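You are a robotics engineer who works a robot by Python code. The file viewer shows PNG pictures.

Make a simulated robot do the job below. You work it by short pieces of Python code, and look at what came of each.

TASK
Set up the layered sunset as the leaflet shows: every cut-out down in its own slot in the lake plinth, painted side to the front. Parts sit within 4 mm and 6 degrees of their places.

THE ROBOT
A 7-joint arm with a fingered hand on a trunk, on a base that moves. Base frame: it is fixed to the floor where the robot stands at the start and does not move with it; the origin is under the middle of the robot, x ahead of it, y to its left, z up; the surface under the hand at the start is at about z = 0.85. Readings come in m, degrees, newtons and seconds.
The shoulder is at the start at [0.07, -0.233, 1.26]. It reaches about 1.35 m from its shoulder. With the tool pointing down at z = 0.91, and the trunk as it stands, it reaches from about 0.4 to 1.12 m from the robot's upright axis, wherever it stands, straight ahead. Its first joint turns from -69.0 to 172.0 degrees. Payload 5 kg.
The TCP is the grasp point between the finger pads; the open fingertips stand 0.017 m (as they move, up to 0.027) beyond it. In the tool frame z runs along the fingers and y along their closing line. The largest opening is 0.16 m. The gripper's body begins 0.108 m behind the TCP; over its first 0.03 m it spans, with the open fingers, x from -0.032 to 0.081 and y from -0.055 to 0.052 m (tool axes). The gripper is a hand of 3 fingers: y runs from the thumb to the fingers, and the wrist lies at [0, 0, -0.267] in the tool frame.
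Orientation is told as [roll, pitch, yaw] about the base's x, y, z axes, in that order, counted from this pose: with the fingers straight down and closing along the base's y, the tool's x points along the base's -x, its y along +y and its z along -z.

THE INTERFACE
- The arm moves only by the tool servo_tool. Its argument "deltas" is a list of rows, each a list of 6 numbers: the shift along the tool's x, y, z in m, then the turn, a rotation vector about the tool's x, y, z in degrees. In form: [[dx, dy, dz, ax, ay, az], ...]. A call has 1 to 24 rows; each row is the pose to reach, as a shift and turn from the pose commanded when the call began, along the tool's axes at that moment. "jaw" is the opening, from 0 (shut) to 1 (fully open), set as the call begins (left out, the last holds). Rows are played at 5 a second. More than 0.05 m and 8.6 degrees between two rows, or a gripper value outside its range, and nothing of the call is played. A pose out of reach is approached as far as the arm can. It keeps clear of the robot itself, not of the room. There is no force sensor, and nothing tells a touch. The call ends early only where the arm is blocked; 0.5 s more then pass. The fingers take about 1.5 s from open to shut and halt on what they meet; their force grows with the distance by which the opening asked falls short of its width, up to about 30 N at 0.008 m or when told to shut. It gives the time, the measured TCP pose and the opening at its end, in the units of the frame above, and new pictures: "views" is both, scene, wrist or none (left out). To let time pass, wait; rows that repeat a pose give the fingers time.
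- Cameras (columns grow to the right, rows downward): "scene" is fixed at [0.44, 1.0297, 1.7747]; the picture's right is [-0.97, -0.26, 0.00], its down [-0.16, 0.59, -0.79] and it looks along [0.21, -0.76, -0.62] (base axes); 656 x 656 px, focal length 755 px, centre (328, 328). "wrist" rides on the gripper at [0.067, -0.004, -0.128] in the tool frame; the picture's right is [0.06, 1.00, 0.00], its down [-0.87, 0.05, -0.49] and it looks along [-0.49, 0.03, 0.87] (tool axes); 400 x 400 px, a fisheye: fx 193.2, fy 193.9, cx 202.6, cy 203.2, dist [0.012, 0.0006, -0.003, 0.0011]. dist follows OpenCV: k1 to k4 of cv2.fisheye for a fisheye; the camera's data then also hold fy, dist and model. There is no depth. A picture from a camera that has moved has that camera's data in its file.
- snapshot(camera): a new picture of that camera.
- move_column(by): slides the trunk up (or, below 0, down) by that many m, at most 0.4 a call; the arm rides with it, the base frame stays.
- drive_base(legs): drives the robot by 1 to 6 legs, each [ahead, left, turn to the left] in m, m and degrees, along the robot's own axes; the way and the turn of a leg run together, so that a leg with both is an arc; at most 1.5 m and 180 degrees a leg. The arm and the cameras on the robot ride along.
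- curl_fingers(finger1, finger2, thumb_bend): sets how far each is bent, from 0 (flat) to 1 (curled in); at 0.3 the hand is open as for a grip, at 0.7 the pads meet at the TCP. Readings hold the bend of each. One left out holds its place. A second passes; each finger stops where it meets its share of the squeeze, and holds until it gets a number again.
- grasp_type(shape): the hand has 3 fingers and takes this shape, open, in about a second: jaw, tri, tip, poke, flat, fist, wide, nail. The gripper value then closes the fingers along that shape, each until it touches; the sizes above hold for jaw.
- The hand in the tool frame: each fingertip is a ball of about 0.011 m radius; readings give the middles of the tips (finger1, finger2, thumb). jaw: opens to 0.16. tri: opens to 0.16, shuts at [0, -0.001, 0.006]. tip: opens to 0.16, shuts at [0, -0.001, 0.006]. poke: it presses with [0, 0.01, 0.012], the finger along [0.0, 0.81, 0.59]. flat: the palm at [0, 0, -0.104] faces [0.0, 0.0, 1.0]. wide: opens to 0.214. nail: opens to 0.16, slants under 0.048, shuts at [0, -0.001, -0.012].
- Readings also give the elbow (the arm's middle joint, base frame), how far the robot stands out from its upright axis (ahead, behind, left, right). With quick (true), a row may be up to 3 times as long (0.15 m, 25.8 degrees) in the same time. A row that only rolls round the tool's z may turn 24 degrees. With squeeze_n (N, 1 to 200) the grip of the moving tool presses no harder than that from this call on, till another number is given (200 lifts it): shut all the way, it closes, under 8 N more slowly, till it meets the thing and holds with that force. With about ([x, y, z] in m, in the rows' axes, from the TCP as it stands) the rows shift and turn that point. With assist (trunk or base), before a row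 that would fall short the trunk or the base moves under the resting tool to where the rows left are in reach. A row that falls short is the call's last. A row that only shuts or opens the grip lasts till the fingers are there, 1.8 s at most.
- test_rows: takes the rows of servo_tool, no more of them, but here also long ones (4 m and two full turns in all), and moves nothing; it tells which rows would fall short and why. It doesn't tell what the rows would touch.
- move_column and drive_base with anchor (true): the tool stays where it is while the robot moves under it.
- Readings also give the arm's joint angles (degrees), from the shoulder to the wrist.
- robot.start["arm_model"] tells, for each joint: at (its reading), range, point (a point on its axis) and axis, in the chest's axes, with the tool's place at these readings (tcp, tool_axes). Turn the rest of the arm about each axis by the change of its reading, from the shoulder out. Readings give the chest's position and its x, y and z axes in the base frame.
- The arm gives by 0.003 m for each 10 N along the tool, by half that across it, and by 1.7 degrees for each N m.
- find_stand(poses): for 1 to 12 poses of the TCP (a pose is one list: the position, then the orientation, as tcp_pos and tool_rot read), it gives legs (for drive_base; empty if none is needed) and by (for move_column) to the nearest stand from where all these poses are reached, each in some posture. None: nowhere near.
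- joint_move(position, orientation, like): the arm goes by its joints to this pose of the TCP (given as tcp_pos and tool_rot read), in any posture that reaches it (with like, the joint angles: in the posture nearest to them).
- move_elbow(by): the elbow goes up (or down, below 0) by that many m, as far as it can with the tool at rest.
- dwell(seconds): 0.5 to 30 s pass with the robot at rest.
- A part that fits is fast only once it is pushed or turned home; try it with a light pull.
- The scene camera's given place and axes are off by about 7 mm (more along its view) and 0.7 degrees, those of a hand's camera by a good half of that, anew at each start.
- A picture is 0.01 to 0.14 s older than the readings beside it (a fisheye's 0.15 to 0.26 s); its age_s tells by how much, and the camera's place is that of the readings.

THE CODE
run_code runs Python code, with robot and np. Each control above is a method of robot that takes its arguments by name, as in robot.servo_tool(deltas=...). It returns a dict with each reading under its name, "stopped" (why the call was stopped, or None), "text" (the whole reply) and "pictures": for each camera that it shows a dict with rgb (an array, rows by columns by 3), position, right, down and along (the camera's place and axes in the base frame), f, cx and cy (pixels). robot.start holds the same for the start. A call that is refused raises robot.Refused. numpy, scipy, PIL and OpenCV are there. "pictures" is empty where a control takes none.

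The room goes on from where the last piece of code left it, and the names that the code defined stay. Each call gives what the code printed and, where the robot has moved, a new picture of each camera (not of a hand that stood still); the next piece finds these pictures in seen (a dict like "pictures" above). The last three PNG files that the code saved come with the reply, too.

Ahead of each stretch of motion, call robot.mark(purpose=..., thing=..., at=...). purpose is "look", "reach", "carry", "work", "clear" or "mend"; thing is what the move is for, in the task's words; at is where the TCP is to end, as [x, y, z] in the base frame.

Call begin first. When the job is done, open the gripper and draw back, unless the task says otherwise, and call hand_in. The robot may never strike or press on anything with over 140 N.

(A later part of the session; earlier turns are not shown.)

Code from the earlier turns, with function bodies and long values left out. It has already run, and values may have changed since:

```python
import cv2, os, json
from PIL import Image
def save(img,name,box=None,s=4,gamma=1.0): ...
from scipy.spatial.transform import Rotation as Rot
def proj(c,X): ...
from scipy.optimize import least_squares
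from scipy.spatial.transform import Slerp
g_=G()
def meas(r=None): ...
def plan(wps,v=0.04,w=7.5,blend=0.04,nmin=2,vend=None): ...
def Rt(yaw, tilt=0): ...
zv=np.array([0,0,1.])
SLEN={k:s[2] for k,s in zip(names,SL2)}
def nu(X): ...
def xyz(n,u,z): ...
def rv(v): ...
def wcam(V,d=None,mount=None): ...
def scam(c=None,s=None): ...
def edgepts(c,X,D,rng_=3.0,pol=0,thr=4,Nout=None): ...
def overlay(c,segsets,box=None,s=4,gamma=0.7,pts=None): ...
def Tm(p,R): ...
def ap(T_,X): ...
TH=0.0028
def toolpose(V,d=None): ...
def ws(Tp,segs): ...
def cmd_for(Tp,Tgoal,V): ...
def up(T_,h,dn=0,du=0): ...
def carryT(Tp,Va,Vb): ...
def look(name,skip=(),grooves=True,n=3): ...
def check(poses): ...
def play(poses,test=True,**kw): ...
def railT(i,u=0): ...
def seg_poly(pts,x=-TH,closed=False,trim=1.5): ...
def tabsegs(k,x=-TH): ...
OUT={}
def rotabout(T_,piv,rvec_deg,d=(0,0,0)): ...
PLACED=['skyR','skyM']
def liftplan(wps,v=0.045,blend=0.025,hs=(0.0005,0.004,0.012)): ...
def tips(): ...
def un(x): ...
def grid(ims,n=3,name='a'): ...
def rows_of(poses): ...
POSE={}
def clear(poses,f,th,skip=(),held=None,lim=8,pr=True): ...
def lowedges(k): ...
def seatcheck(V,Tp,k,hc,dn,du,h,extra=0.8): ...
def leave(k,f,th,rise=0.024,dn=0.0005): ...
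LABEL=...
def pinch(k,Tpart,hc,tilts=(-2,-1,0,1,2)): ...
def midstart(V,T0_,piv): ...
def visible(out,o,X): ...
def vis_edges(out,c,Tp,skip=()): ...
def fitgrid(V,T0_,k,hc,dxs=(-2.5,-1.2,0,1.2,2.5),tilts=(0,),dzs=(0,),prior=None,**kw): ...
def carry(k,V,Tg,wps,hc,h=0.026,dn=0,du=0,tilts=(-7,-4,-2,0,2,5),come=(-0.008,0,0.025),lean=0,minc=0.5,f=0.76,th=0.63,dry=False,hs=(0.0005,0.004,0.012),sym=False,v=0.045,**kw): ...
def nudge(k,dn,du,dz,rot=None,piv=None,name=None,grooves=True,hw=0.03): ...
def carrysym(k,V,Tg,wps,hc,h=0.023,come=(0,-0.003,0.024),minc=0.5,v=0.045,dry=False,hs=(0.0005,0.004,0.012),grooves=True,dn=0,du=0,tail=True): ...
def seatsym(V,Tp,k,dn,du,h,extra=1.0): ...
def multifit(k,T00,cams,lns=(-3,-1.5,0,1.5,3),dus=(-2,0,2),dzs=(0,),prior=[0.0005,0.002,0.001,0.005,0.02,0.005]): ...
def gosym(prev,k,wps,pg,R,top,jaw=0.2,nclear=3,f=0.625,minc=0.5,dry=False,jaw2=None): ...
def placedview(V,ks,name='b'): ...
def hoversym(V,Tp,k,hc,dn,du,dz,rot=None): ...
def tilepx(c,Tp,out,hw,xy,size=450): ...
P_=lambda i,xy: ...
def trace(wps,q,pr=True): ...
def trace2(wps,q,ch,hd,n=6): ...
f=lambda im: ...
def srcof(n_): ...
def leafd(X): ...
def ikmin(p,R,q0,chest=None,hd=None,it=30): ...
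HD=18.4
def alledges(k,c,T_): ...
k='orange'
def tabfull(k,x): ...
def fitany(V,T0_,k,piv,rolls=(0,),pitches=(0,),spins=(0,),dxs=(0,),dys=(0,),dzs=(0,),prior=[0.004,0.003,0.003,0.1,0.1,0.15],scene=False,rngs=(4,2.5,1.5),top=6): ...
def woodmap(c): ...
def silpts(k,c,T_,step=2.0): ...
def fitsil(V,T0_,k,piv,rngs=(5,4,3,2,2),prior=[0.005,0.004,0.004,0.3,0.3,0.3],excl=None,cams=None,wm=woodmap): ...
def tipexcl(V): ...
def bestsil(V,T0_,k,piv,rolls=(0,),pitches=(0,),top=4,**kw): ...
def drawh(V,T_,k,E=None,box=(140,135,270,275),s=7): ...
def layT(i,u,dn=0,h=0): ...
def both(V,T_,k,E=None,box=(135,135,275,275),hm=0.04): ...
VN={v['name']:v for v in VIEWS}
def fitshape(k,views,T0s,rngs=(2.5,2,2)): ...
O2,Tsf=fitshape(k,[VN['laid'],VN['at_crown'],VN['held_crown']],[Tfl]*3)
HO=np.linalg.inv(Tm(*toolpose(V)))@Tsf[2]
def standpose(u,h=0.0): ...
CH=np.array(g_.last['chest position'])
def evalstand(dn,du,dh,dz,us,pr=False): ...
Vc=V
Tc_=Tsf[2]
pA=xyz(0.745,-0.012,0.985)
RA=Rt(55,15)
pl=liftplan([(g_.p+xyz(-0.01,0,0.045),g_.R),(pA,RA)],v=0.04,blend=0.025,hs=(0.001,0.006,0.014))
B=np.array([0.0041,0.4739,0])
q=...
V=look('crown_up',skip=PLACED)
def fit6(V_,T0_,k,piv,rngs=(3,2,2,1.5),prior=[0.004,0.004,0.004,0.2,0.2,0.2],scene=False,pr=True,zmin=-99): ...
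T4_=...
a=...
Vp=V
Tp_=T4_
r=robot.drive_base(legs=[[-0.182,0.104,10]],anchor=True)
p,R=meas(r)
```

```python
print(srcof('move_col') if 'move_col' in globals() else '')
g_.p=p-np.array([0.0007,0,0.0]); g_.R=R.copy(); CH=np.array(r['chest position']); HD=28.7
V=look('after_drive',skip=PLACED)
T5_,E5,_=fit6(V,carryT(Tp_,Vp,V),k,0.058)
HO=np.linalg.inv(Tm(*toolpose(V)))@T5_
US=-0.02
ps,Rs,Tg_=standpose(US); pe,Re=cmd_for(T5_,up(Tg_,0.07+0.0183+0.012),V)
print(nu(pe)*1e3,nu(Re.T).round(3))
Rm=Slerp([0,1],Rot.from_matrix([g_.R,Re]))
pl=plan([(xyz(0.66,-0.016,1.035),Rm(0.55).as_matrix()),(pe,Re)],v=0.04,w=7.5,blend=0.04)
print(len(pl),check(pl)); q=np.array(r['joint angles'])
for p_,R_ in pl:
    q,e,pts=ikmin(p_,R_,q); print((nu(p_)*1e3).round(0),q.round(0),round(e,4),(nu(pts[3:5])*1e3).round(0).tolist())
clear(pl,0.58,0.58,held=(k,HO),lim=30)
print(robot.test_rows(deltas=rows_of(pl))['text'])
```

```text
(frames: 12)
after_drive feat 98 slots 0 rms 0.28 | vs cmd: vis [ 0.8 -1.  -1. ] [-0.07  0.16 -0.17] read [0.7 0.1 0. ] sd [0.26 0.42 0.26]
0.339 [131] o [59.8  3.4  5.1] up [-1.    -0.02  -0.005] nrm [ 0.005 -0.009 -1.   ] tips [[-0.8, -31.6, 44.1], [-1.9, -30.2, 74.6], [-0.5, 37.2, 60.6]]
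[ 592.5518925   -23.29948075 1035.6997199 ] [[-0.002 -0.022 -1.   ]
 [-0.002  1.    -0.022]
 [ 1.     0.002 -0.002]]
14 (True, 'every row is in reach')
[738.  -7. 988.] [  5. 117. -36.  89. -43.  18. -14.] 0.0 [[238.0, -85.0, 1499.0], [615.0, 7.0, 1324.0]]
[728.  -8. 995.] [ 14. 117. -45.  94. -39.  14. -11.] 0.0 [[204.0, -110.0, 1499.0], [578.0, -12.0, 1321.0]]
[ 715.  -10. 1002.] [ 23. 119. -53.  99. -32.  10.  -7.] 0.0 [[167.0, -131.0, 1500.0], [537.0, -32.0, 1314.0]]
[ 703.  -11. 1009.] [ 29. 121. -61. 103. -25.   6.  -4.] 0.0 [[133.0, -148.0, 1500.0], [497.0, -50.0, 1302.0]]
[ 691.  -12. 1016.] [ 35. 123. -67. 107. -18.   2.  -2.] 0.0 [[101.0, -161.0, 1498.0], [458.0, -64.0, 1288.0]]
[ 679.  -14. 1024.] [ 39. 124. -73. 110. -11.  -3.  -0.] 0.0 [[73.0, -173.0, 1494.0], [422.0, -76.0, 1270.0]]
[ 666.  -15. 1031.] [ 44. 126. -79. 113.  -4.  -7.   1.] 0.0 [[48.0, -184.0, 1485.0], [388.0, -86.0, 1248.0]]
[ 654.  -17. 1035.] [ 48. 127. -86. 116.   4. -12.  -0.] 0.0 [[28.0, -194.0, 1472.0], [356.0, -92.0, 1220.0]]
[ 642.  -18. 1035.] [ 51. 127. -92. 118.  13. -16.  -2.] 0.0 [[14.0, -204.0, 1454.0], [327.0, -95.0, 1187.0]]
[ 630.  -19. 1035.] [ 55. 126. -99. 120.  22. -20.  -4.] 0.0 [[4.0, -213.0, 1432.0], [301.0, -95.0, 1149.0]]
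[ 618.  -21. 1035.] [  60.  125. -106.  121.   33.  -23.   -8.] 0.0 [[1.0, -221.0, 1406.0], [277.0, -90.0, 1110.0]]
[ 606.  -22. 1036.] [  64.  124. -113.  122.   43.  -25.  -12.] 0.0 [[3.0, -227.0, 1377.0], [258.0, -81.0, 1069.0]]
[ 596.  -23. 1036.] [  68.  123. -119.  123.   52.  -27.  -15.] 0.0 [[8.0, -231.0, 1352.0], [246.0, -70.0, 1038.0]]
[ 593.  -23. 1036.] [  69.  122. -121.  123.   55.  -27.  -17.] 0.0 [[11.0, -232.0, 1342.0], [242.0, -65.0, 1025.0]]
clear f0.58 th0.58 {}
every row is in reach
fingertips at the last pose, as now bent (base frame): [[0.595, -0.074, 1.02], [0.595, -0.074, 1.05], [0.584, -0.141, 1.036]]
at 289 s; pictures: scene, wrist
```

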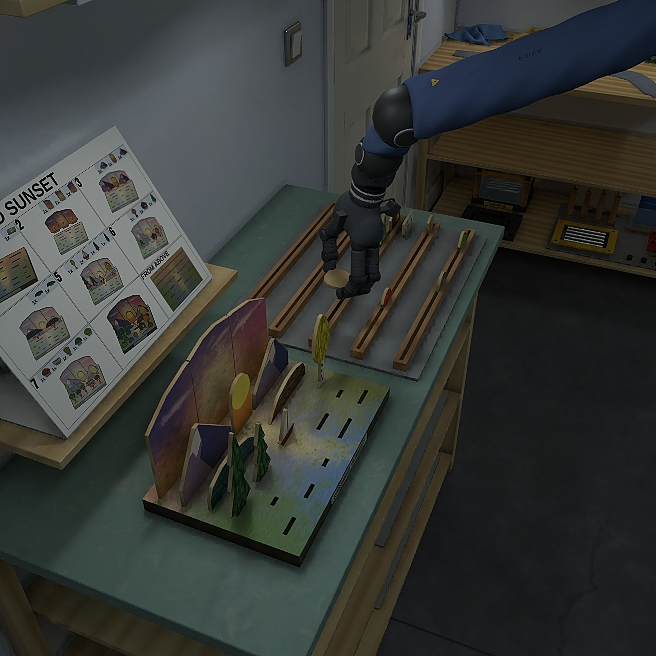

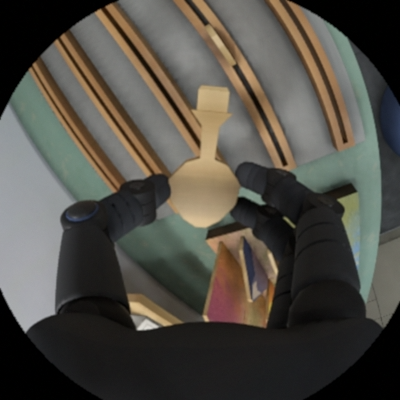

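```python
Vp=V; Tp_=T5_
play(pl); pa,Ra=meas()
Va=look('level_high',skip=PLACED); Ta,Ea,_=fit6(Va,carryT(Tp_,Vp,Va),k,0.058)
print('tab end',(ap(np.linalg.inv(railT(0,US)),ap(Ta,[0,0,-0.0163]))*1e3).round(1),'up',nu(Ta[:3,2]).round(3),'nrm',nu(Ta[:3,0]).round(3))
both(Va,Ta,k,None,box=(110,50,300,240),hm=0.03)
```

```text
t 293.0 tcp [0.5861, -0.105, 1.0344] [-80.6, -88.4, 72.5] err mm [ 2.6  0.5 -1.3] [-0.28  0.18 -0.23] w 0.0455 q [63.0, 120.7, -117.9, 123.3, 58.8, -28.3, -16.6]
  (frames: 11)
level_high feat 12 slots 0 rms 1.25 | vs cmd: vis [ 1.1 -0.6 -1.1] [-0.31  0.25 -0.18] read [ 2.5  0.9 -1.3] sd [0.95 0.79 0.67]
0.575 [130] o [60.1  3.5  9.4] up [-0.998 -0.026 -0.059] nrm [ 0.058  0.031 -0.998] tips [[0.8, -31.0, 44.5], [-0.5, -30.7, 74.7], [-0.9, 36.8, 61.2]]
tab end [ 5.4 -0.2 81.6] up [-0.052  0.002  0.999] nrm [-0.998  0.03  -0.052]
at 293 s; pictures: scene, wrist, a.png
```

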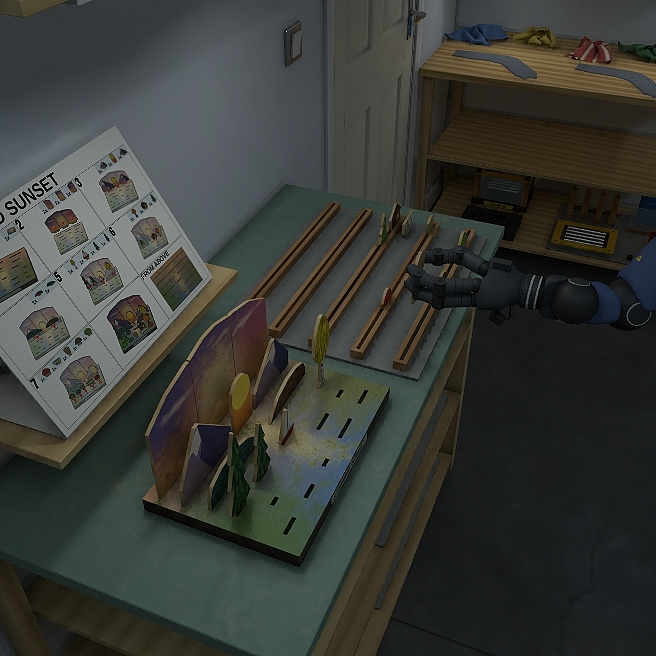

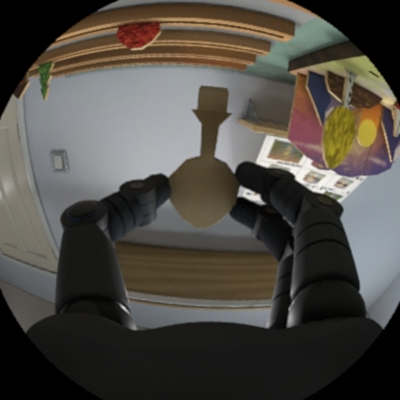

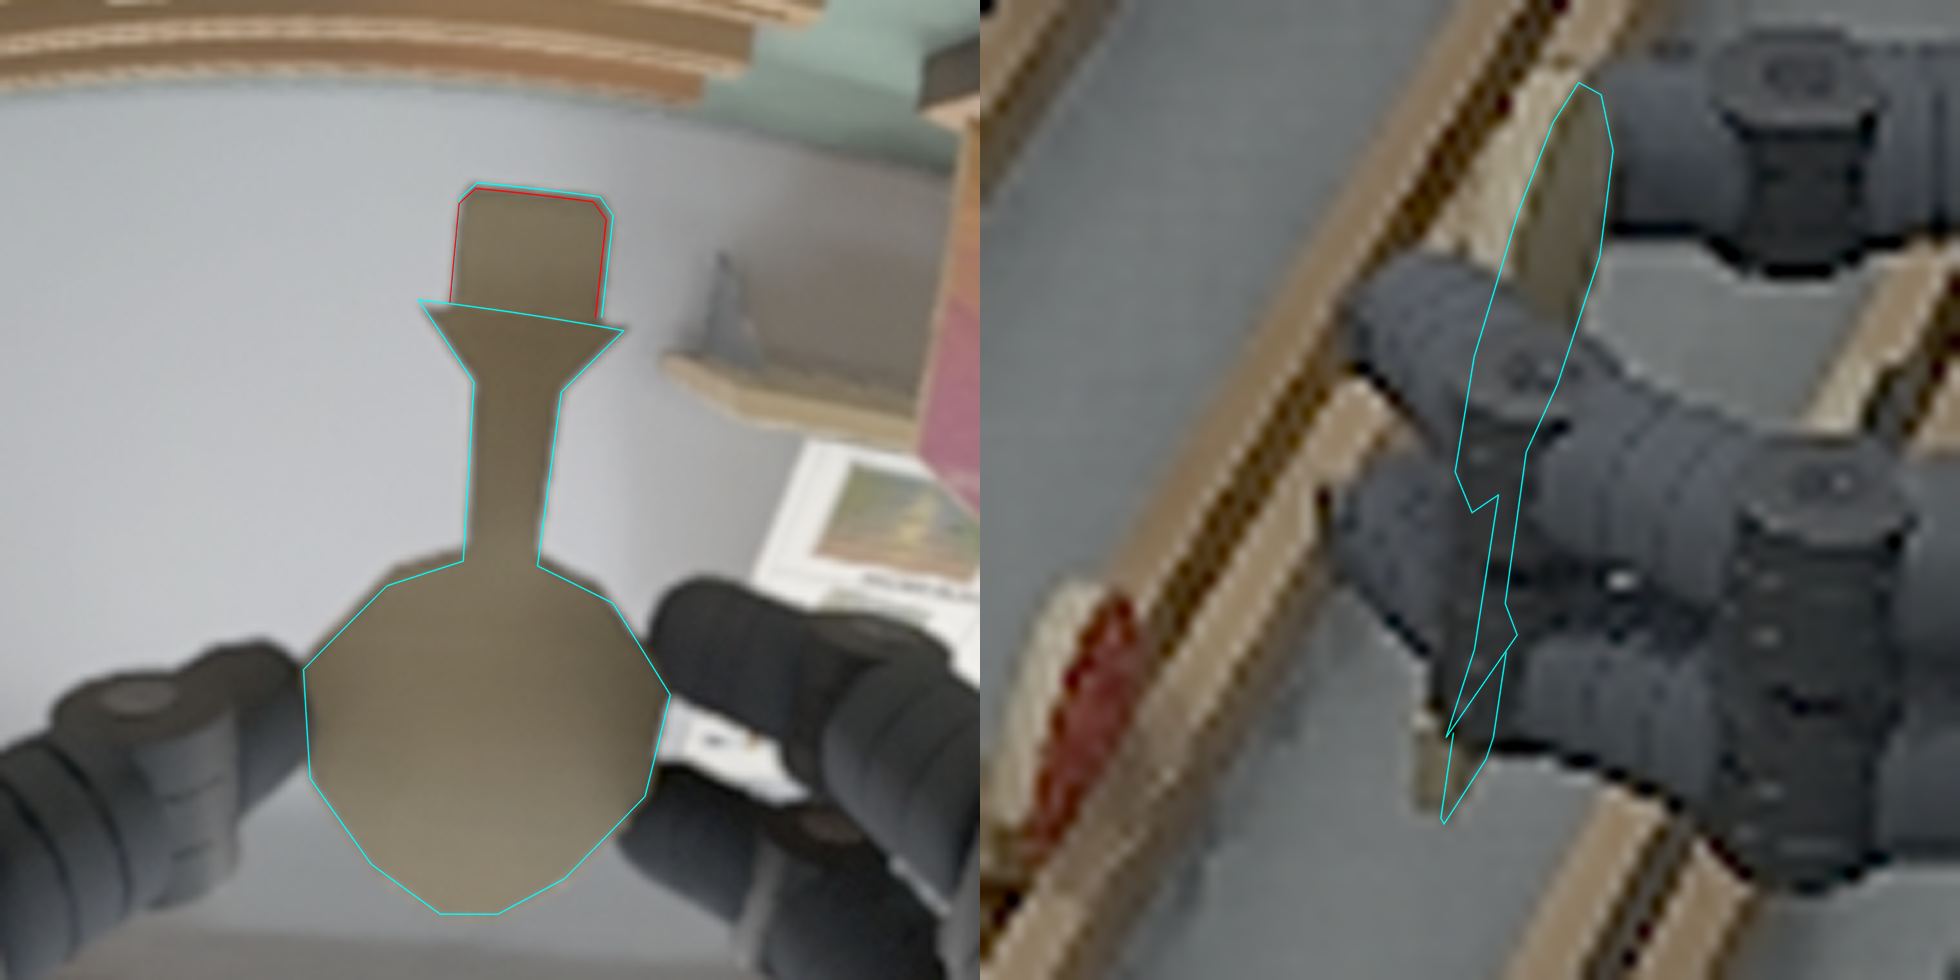

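```python
r=robot.move_column(by=-0.07); g_.last=r; p,R=meas(r); print(r['stopped'],(nu(p-pa)*1e3).round(1),Rot.from_matrix(R@Ra.T).as_rotvec(degrees=True).round(2),r['chest position'],r['joint angles'])
g_.p=g_.p-0.07*zv; CH=np.array(r['chest position'])
Vb=look('level_low',skip=PLACED,grooves=False,n=6); tips()
Tb,Eb,_=fit6(Vb,Tm(*toolpose(Vb))@HO,k,0.058)
Tb0=Tm(*toolpose(Vb))@HO
for T_ in(Tb0,Tb): print('tab end',(ap(np.linalg.inv(railT(0,US)),ap(T_,[0,0,-0.0163]))*1e3).round(1),'up',nu(T_[:3,2]).round(3),'nrm',nu(T_[:3,0]).round(3))
def groovesegs(i,u0,u1,w=0.0031): return [(ap(railT(i,u0),[s*w,0,0]),ap(railT(i,u1),[s*w,0,0])) for s in(-1,1)]
def railshow(V_,T_,hw=22):
    sc=scam(V_['scene']); q=proj(sc,ap(T_,[0,0,-0.015])).astype(int); bx=(q[0]-hw,q[1]-hw,q[0]+hw,q[1]+hw)
    a=overlay(sc,[],bx,900/(2*hw),0.5); b=overlay(sc,[ws(T_,tabsegs(k,TH)+tabsegs(k,-TH)+seg_poly(OUT[k],TH,trim=0)),groovesegs(0,-0.1,0.05)],bx,900/(2*hw),0.5)
    grid([a,b],2)
railshow(Vb,Tb0)
save(Vb['wrist']['rgb'],'b.png',box=(100,20,320,240),s=4.5,gamma=0.6)
```

```text
None [ -0.4  -0.9 -69. ] [-0.01 -0.02  0.2 ] [-0.2012, 0.4919, 1.1899] [62.6, 120.7, -117.7, 123.3, 58.8, -28.4, -16.4]
  (frames: 12)
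level_low feat 0 slots 0 rms 0.00 | vs cmd: vis [1.2 0.2 1.1] [-0.29  0.15  0.  ] read [ 2.1  0.  -0.3] sd [1. 1. 1.]
bend [0.58, 0.59, 0.59] tips [[14.8, 33.3, 6.9], [-15.4, 32.2, 6.4], [-0.1, -34.9, 5.6]]
0.62 [129] o [61.4  3.4  7.2] up [-0.998 -0.025 -0.052] nrm [ 0.052  0.013 -0.999] tips [[-1.7, -31.1, 45.8], [-2.8, -30.7, 76.0], [-2.1, 36.7, 62.5]]
tab end [ 0.4  0.6 14.1] up [-0.001  0.008  1.   ] nrm [-1.    -0.011 -0.   ]
tab end [ 3.3  0.7 12.5] up [-0.048  0.002  0.999] nrm [-0.999  0.009 -0.048]
at 294 s; pictures: scene, wrist, a.png, b.png
```

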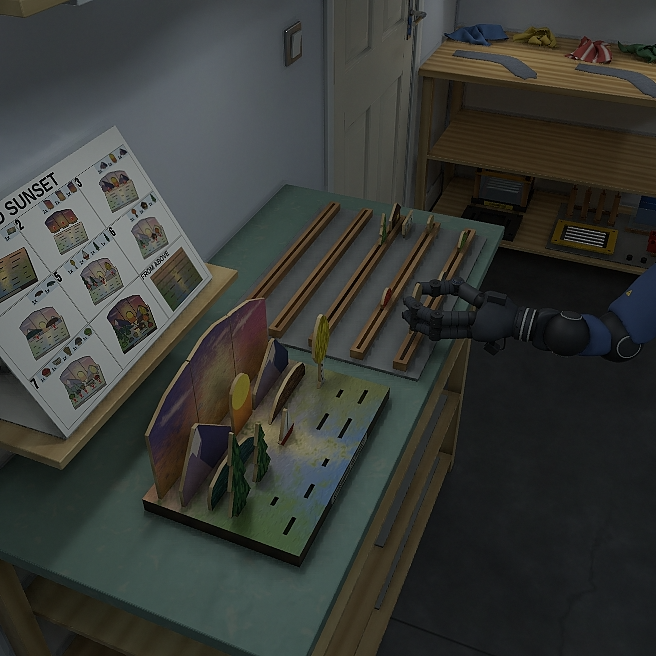

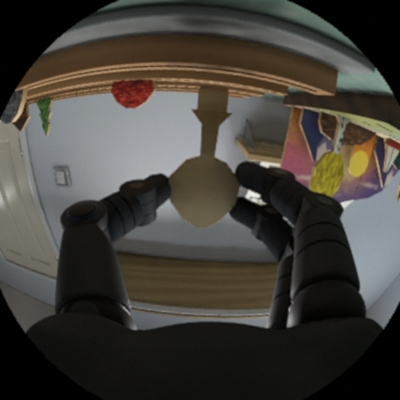

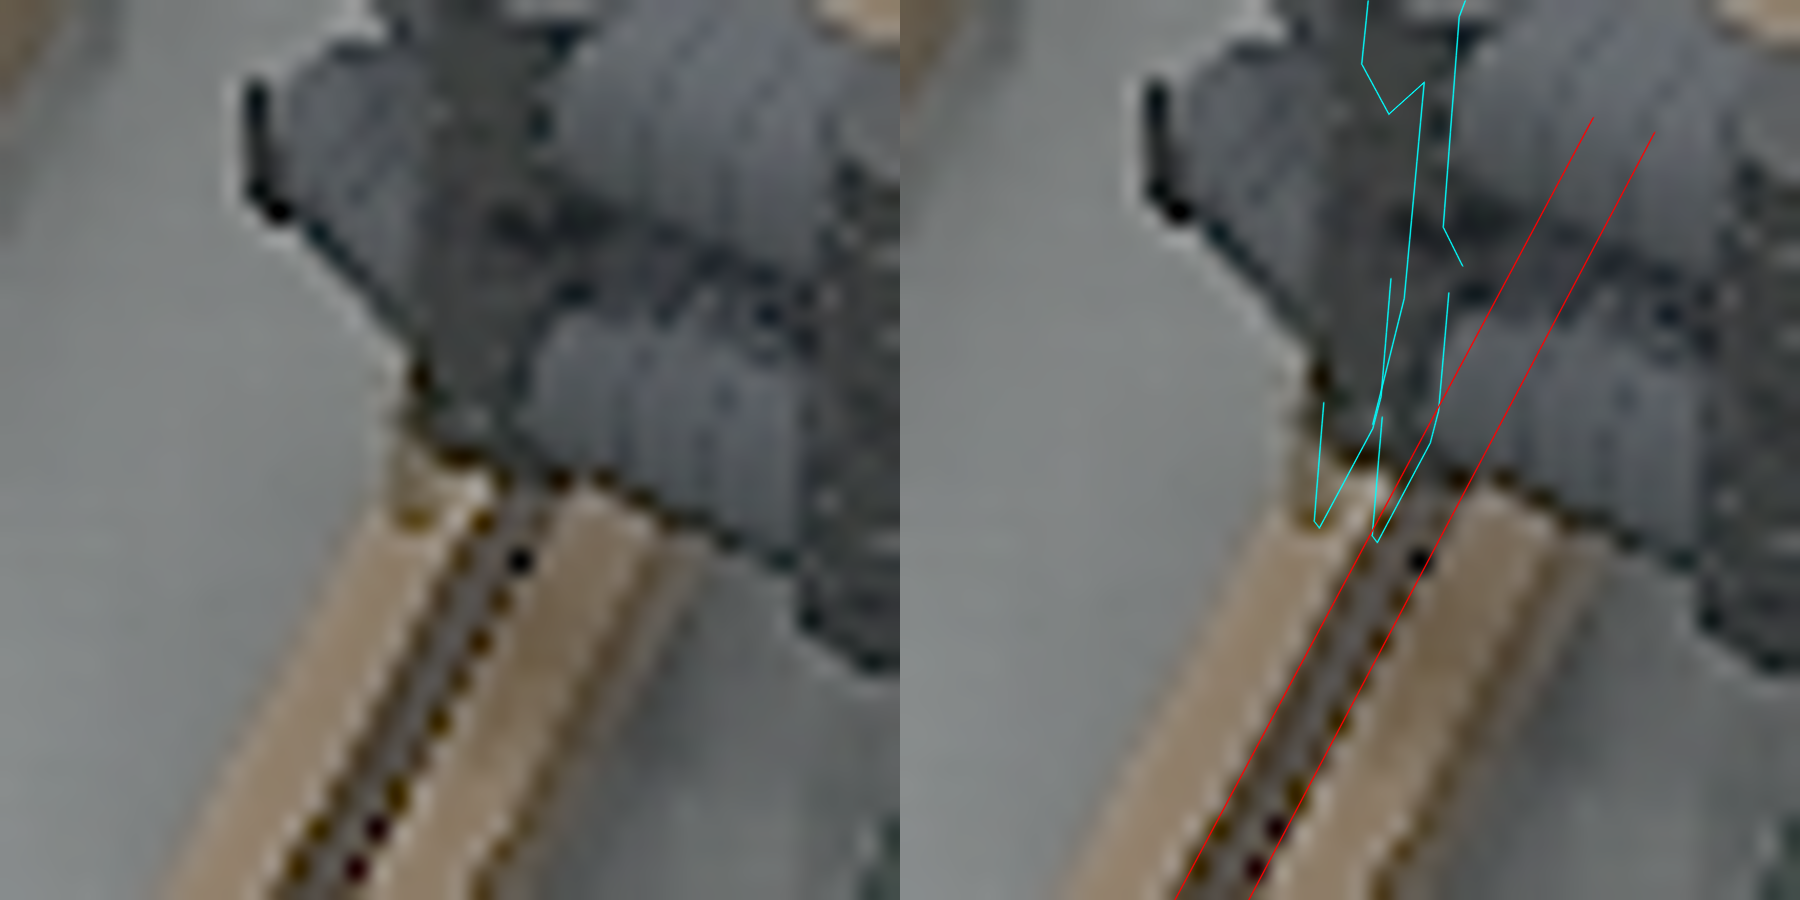

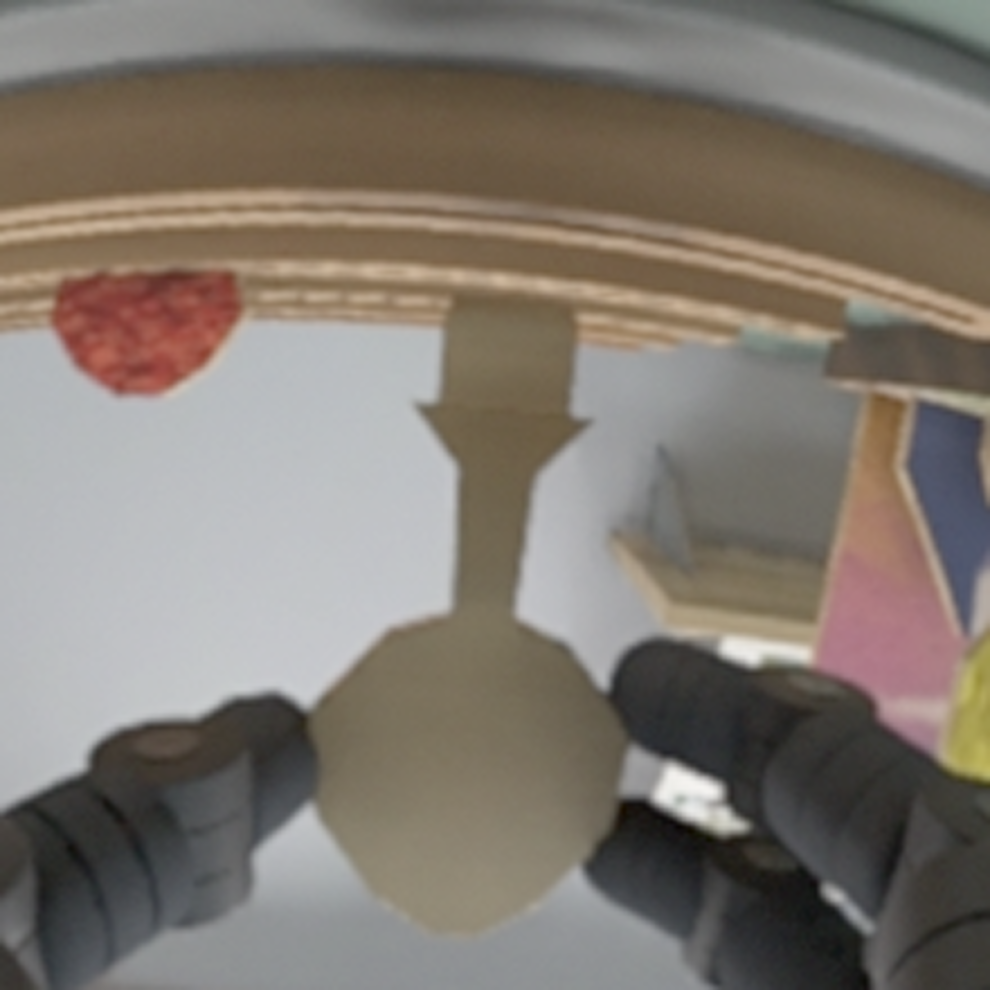

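```python
sc=scam(Vb['scene']); bgv=VN['laid']['scene']['rgb'].astype(float)
q=proj(sc,ap(Tb,[0,0,0.038])).astype(int); bx=(q[0]-18,q[1]-32,q[0]+18,q[1]+32); s_=14
ims=[overlay(sc,[],bx,s_,0.5)]
for T_ in(Tb0,Tb): ims.append(overlay(sc,[ws(T_,tabsegs(k,TH)+seg_poly(OUT[k],TH,trim=0)),ws(T_,tabsegs(k,-TH)+seg_poly(OUT[k],-TH,trim=0))],bx,s_,0.5))
I=sc['rgb'].astype(float); g=np.median(I[400:500,150:400])/np.median(bgv[400:500,150:400])
d=np.clip(128+(I-bgv*g)*3,0,255).astype(np.uint8); ims.append(cv2.resize(d[bx[1]:bx[3],bx[0]:bx[2]],None,fx=s_,fy=s_,interpolation=cv2.INTER_NEAREST))
grid(ims,4)
```

```text
at 294 s; pictures: none, as the robot has not moved
```

```python
print([i.shape for i in ims]); grid(ims,4,name='c')
```

```text
[(896, 504, 3), (896, 504, 3), (896, 504, 3), (896, 504, 3)]
at 294 s; pictures: none, as the robot has not moved
```

```python
Image.fromarray(np.hstack(ims)).resize((1800,800)).save('a.png')
```

```text
at 294 s; pictures: a.png
```

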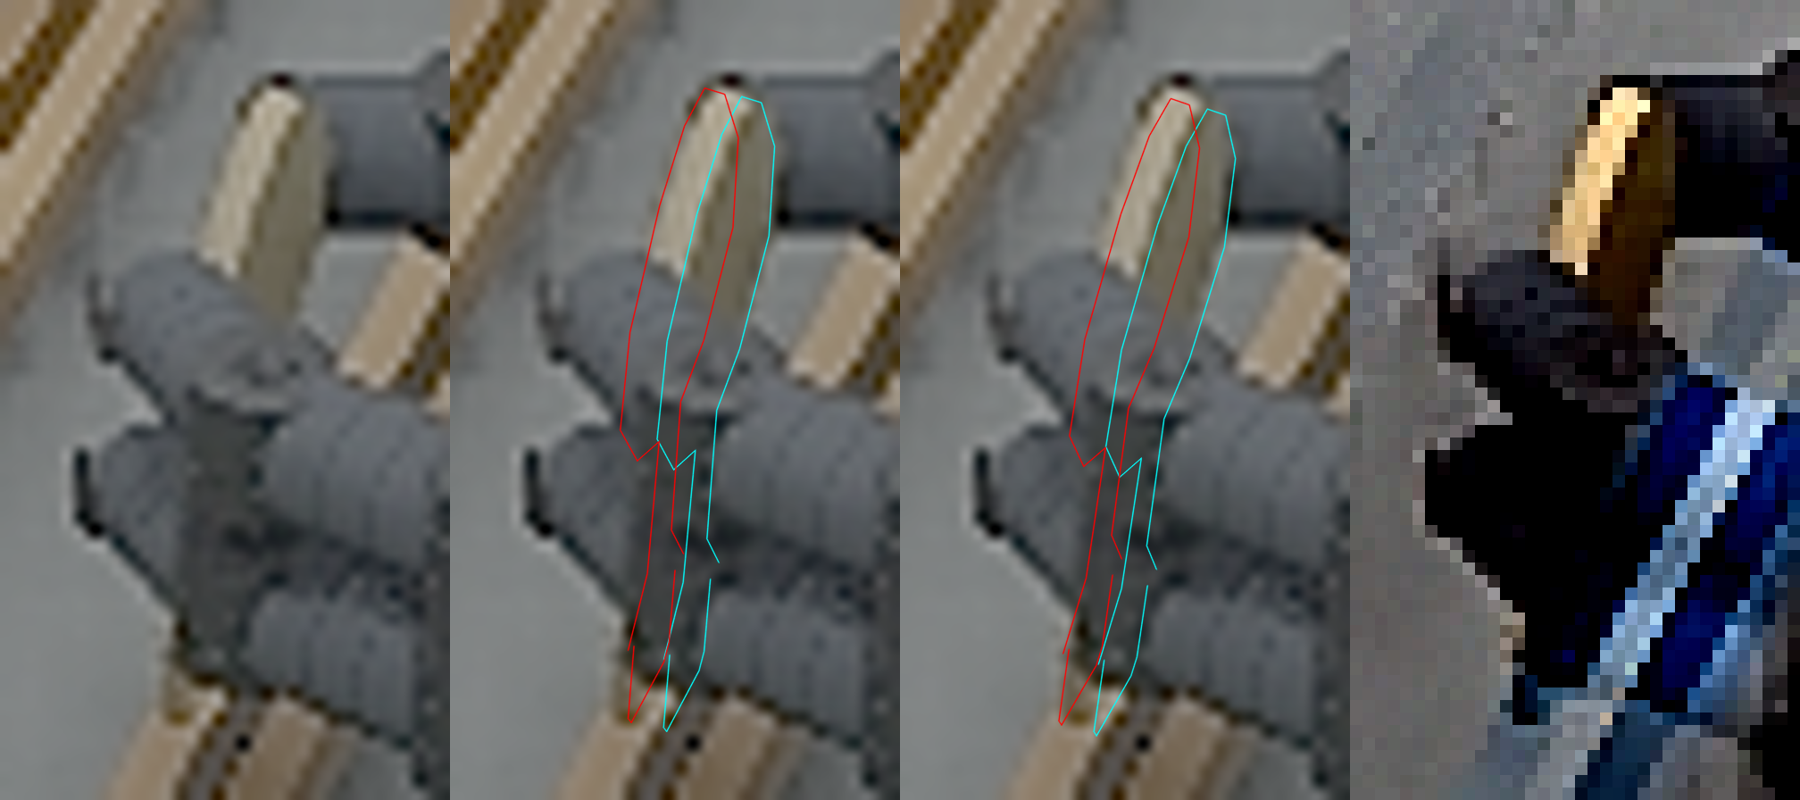

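```python
def nudge0(dn,du,dz,rot=None,piv=None):
    p1=g_.p+xyz(dn*1e-3,du*1e-3,dz*1e-3); R1=g_.R
    if rot is not None:
        Q=rv(np.radians(xyz(*rot))); R1=Q@g_.R; p1=p1+(Q-np.eye(3))@(g_.p-piv)
    play(plan([(p1,R1)],v=0.006,w=2.5))
Tcur=up(rotabout(Tb0,-0.0163,[0,1,0]),-0.0015,0.002); print(nu(Tcur[:3,2]))
nudge0(-2.4,0,-10,rot=(0,1.0,0),piv=ap(Tcur,[0,0,-0.0163]))
Vc2=look('level_hover',skip=PLACED,grooves=False,n=6); tips()
Tn=carryT(Tcur,Vb,Vc2); print('tab end',(ap(np.linalg.inv(railT(0,US)),ap(Tn,[0,0,-0.0163]))*1e3).round(1),'up',nu(Tn[:3,2]).round(3))
railshow(Vc2,Tn,hw=14)
save(Vc2['wrist']['rgb'],'b.png',box=(160,50,270,140),s=9,gamma=0.6)
```

```text
[-0.01796907  0.00744334  0.99981084]
t 295.6 tcp [0.5842, -0.1039, 0.9558] [-51.6, -88.3, 43.7] err mm [ 1.7  1.5 -0. ] [-0.07 -0.06 -0.04] w 0.0453 q [62.5, 120.2, -118.3, 123.0, 58.9, -28.5, -16.0]
  (frames: 12)
level_hover feat 0 slots 0 rms 0.00 | vs cmd: vis [1.5 0.6 1.1] [-0.03 -0.03  0.  ] read [ 1.5  1.7 -0. ] sd [1. 1. 1.]
bend [0.58, 0.59, 0.59] tips [[14.8, 33.3, 6.9], [-15.4, 32.2, 6.4], [-0.1, -34.9, 5.6]]
tab end [0.6 1.4 2.6] up [-0.004  0.003  1.   ]
at 296 s; pictures: scene, wrist, a.png, b.png
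```

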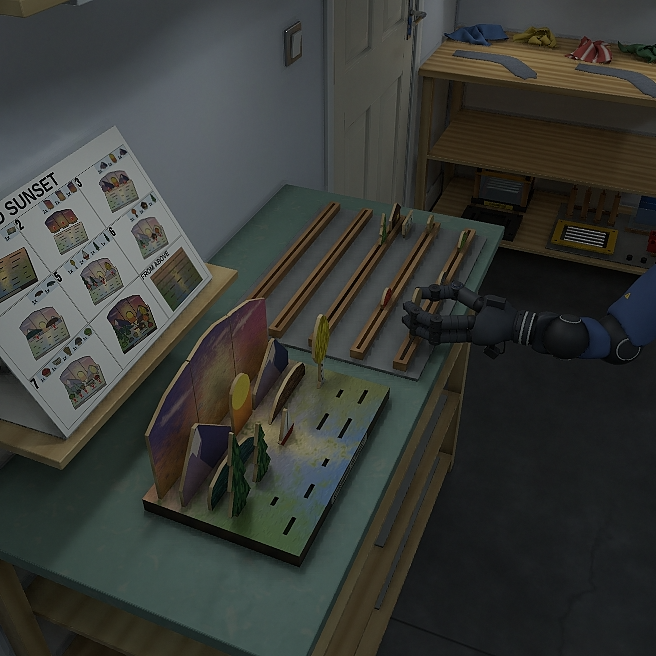

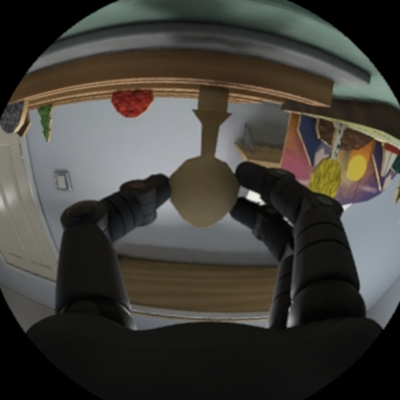

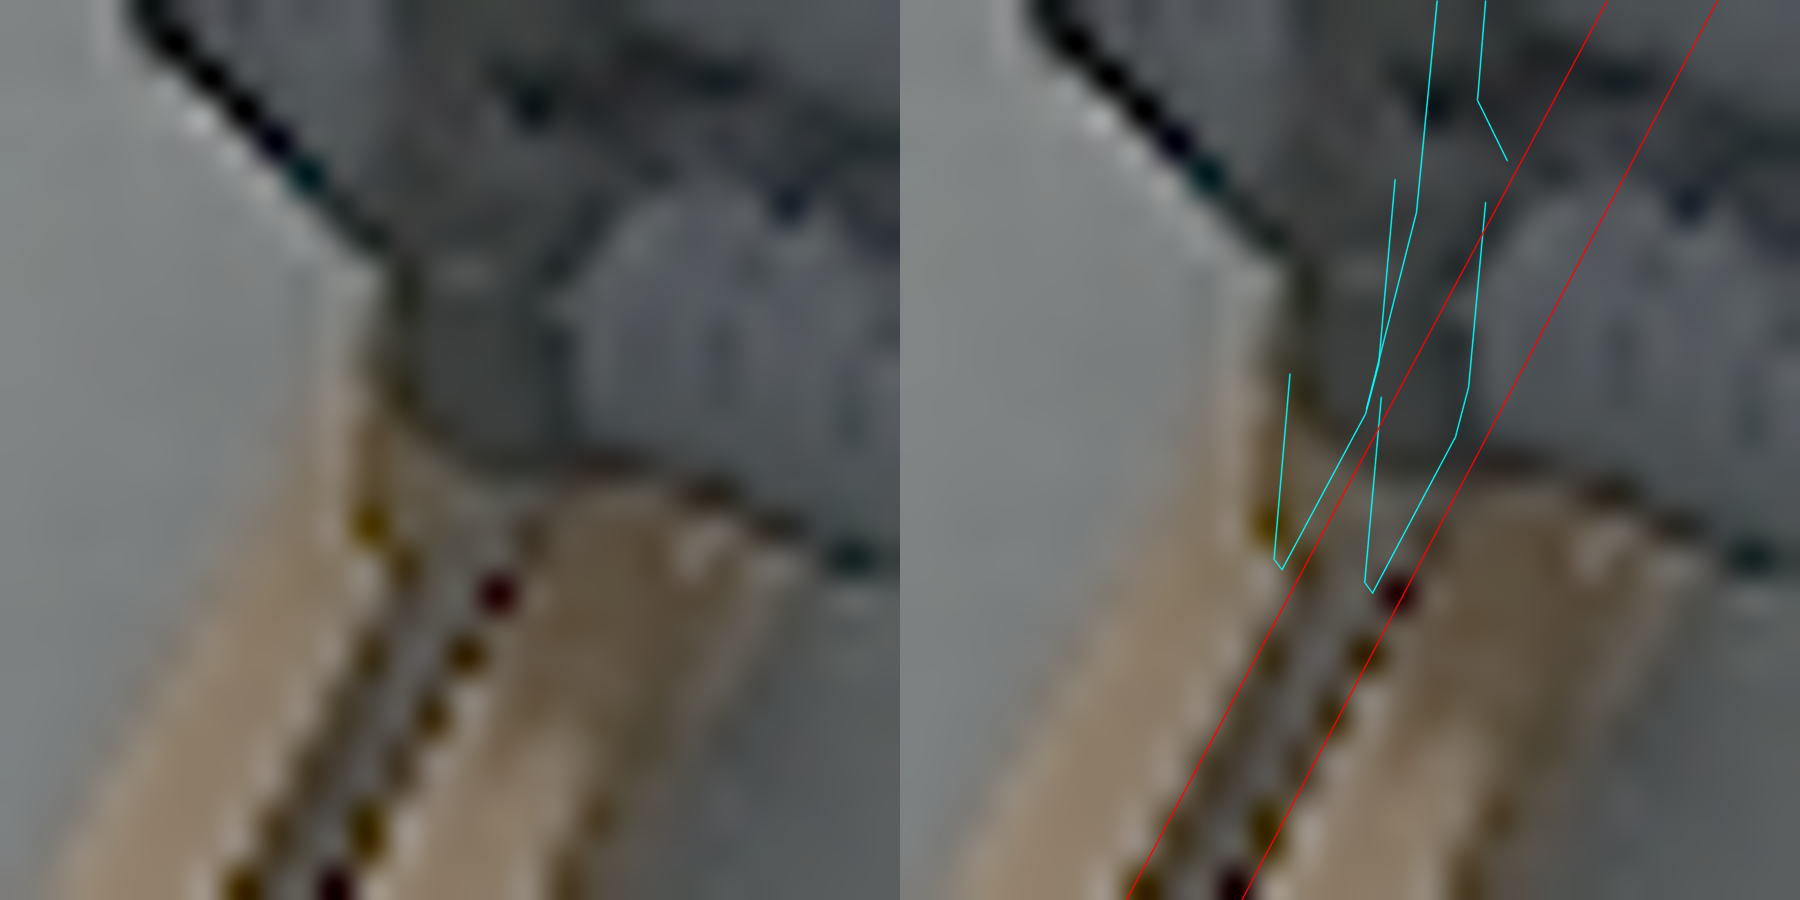

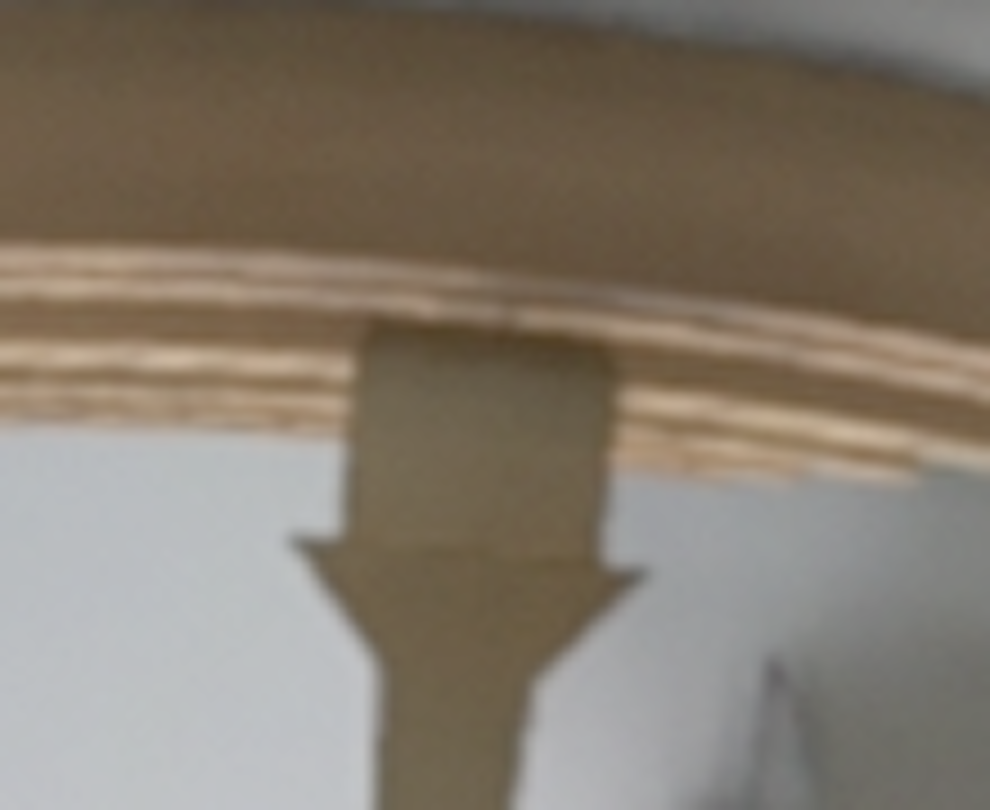

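```python
p0=g_.p.copy(); R=g_.R
play([(p0+xyz(-0.0014,0,-h*1e-3),R) for h in(0.2,1.0,2.2,3.6,5.5,7.5)])
Vd=look('level_in1',skip=PLACED,grooves=False,n=6); tips()
Tn2=carryT(Tcur,Vb,Vd); print('tab end',(ap(np.linalg.inv(railT(0,US)),ap(Tn2,[0,0,-0.0163]))*1e3).round(1),'up',nu(Tn2[:3,2]).round(3))
railshow(Vd,Tn2,hw=14)
a=[cv2.resize((255*(v['wrist']['rgb'][60:240,150:270]/255.)**0.6).astype(np.uint8),None,fx=5.5,fy=5.5,interpolation=cv2.INTER_CUBIC) for v in (Vc2,Vd)]
a.append(np.clip(128+3*(a[1].astype(int)-a[0]),0,255).astype(np.uint8)); grid(a,3,'b')
```

```text
t 297.2 tcp [0.5838, -0.1047, 0.9496] [-51.8, -88.4, 44.0] err mm [2.7 0.5 1.3] [-0.01 -0.13  0.06] w 0.0453 q [62.8, 119.5, -119.6, 122.7, 60.2, -28.3, -16.5]
  (frames: 12)
level_in1 feat 0 slots 0 rms 0.00 | vs cmd: vis [1.3 0.2 1.3] [ 0.02 -0.16  0.01] read [2.6 0.9 1.3] sd [1. 1. 1.]
bend [0.58, 0.59, 0.59] tips [[14.8, 33.3, 6.9], [-15.4, 32.2, 6.4], [-0.1, -34.9, 5.6]]
tab end [-0.8  1.  -4.7] up [-0.006  0.002  1.   ]
at 297 s; pictures: scene, wrist, a.png, b.png
```

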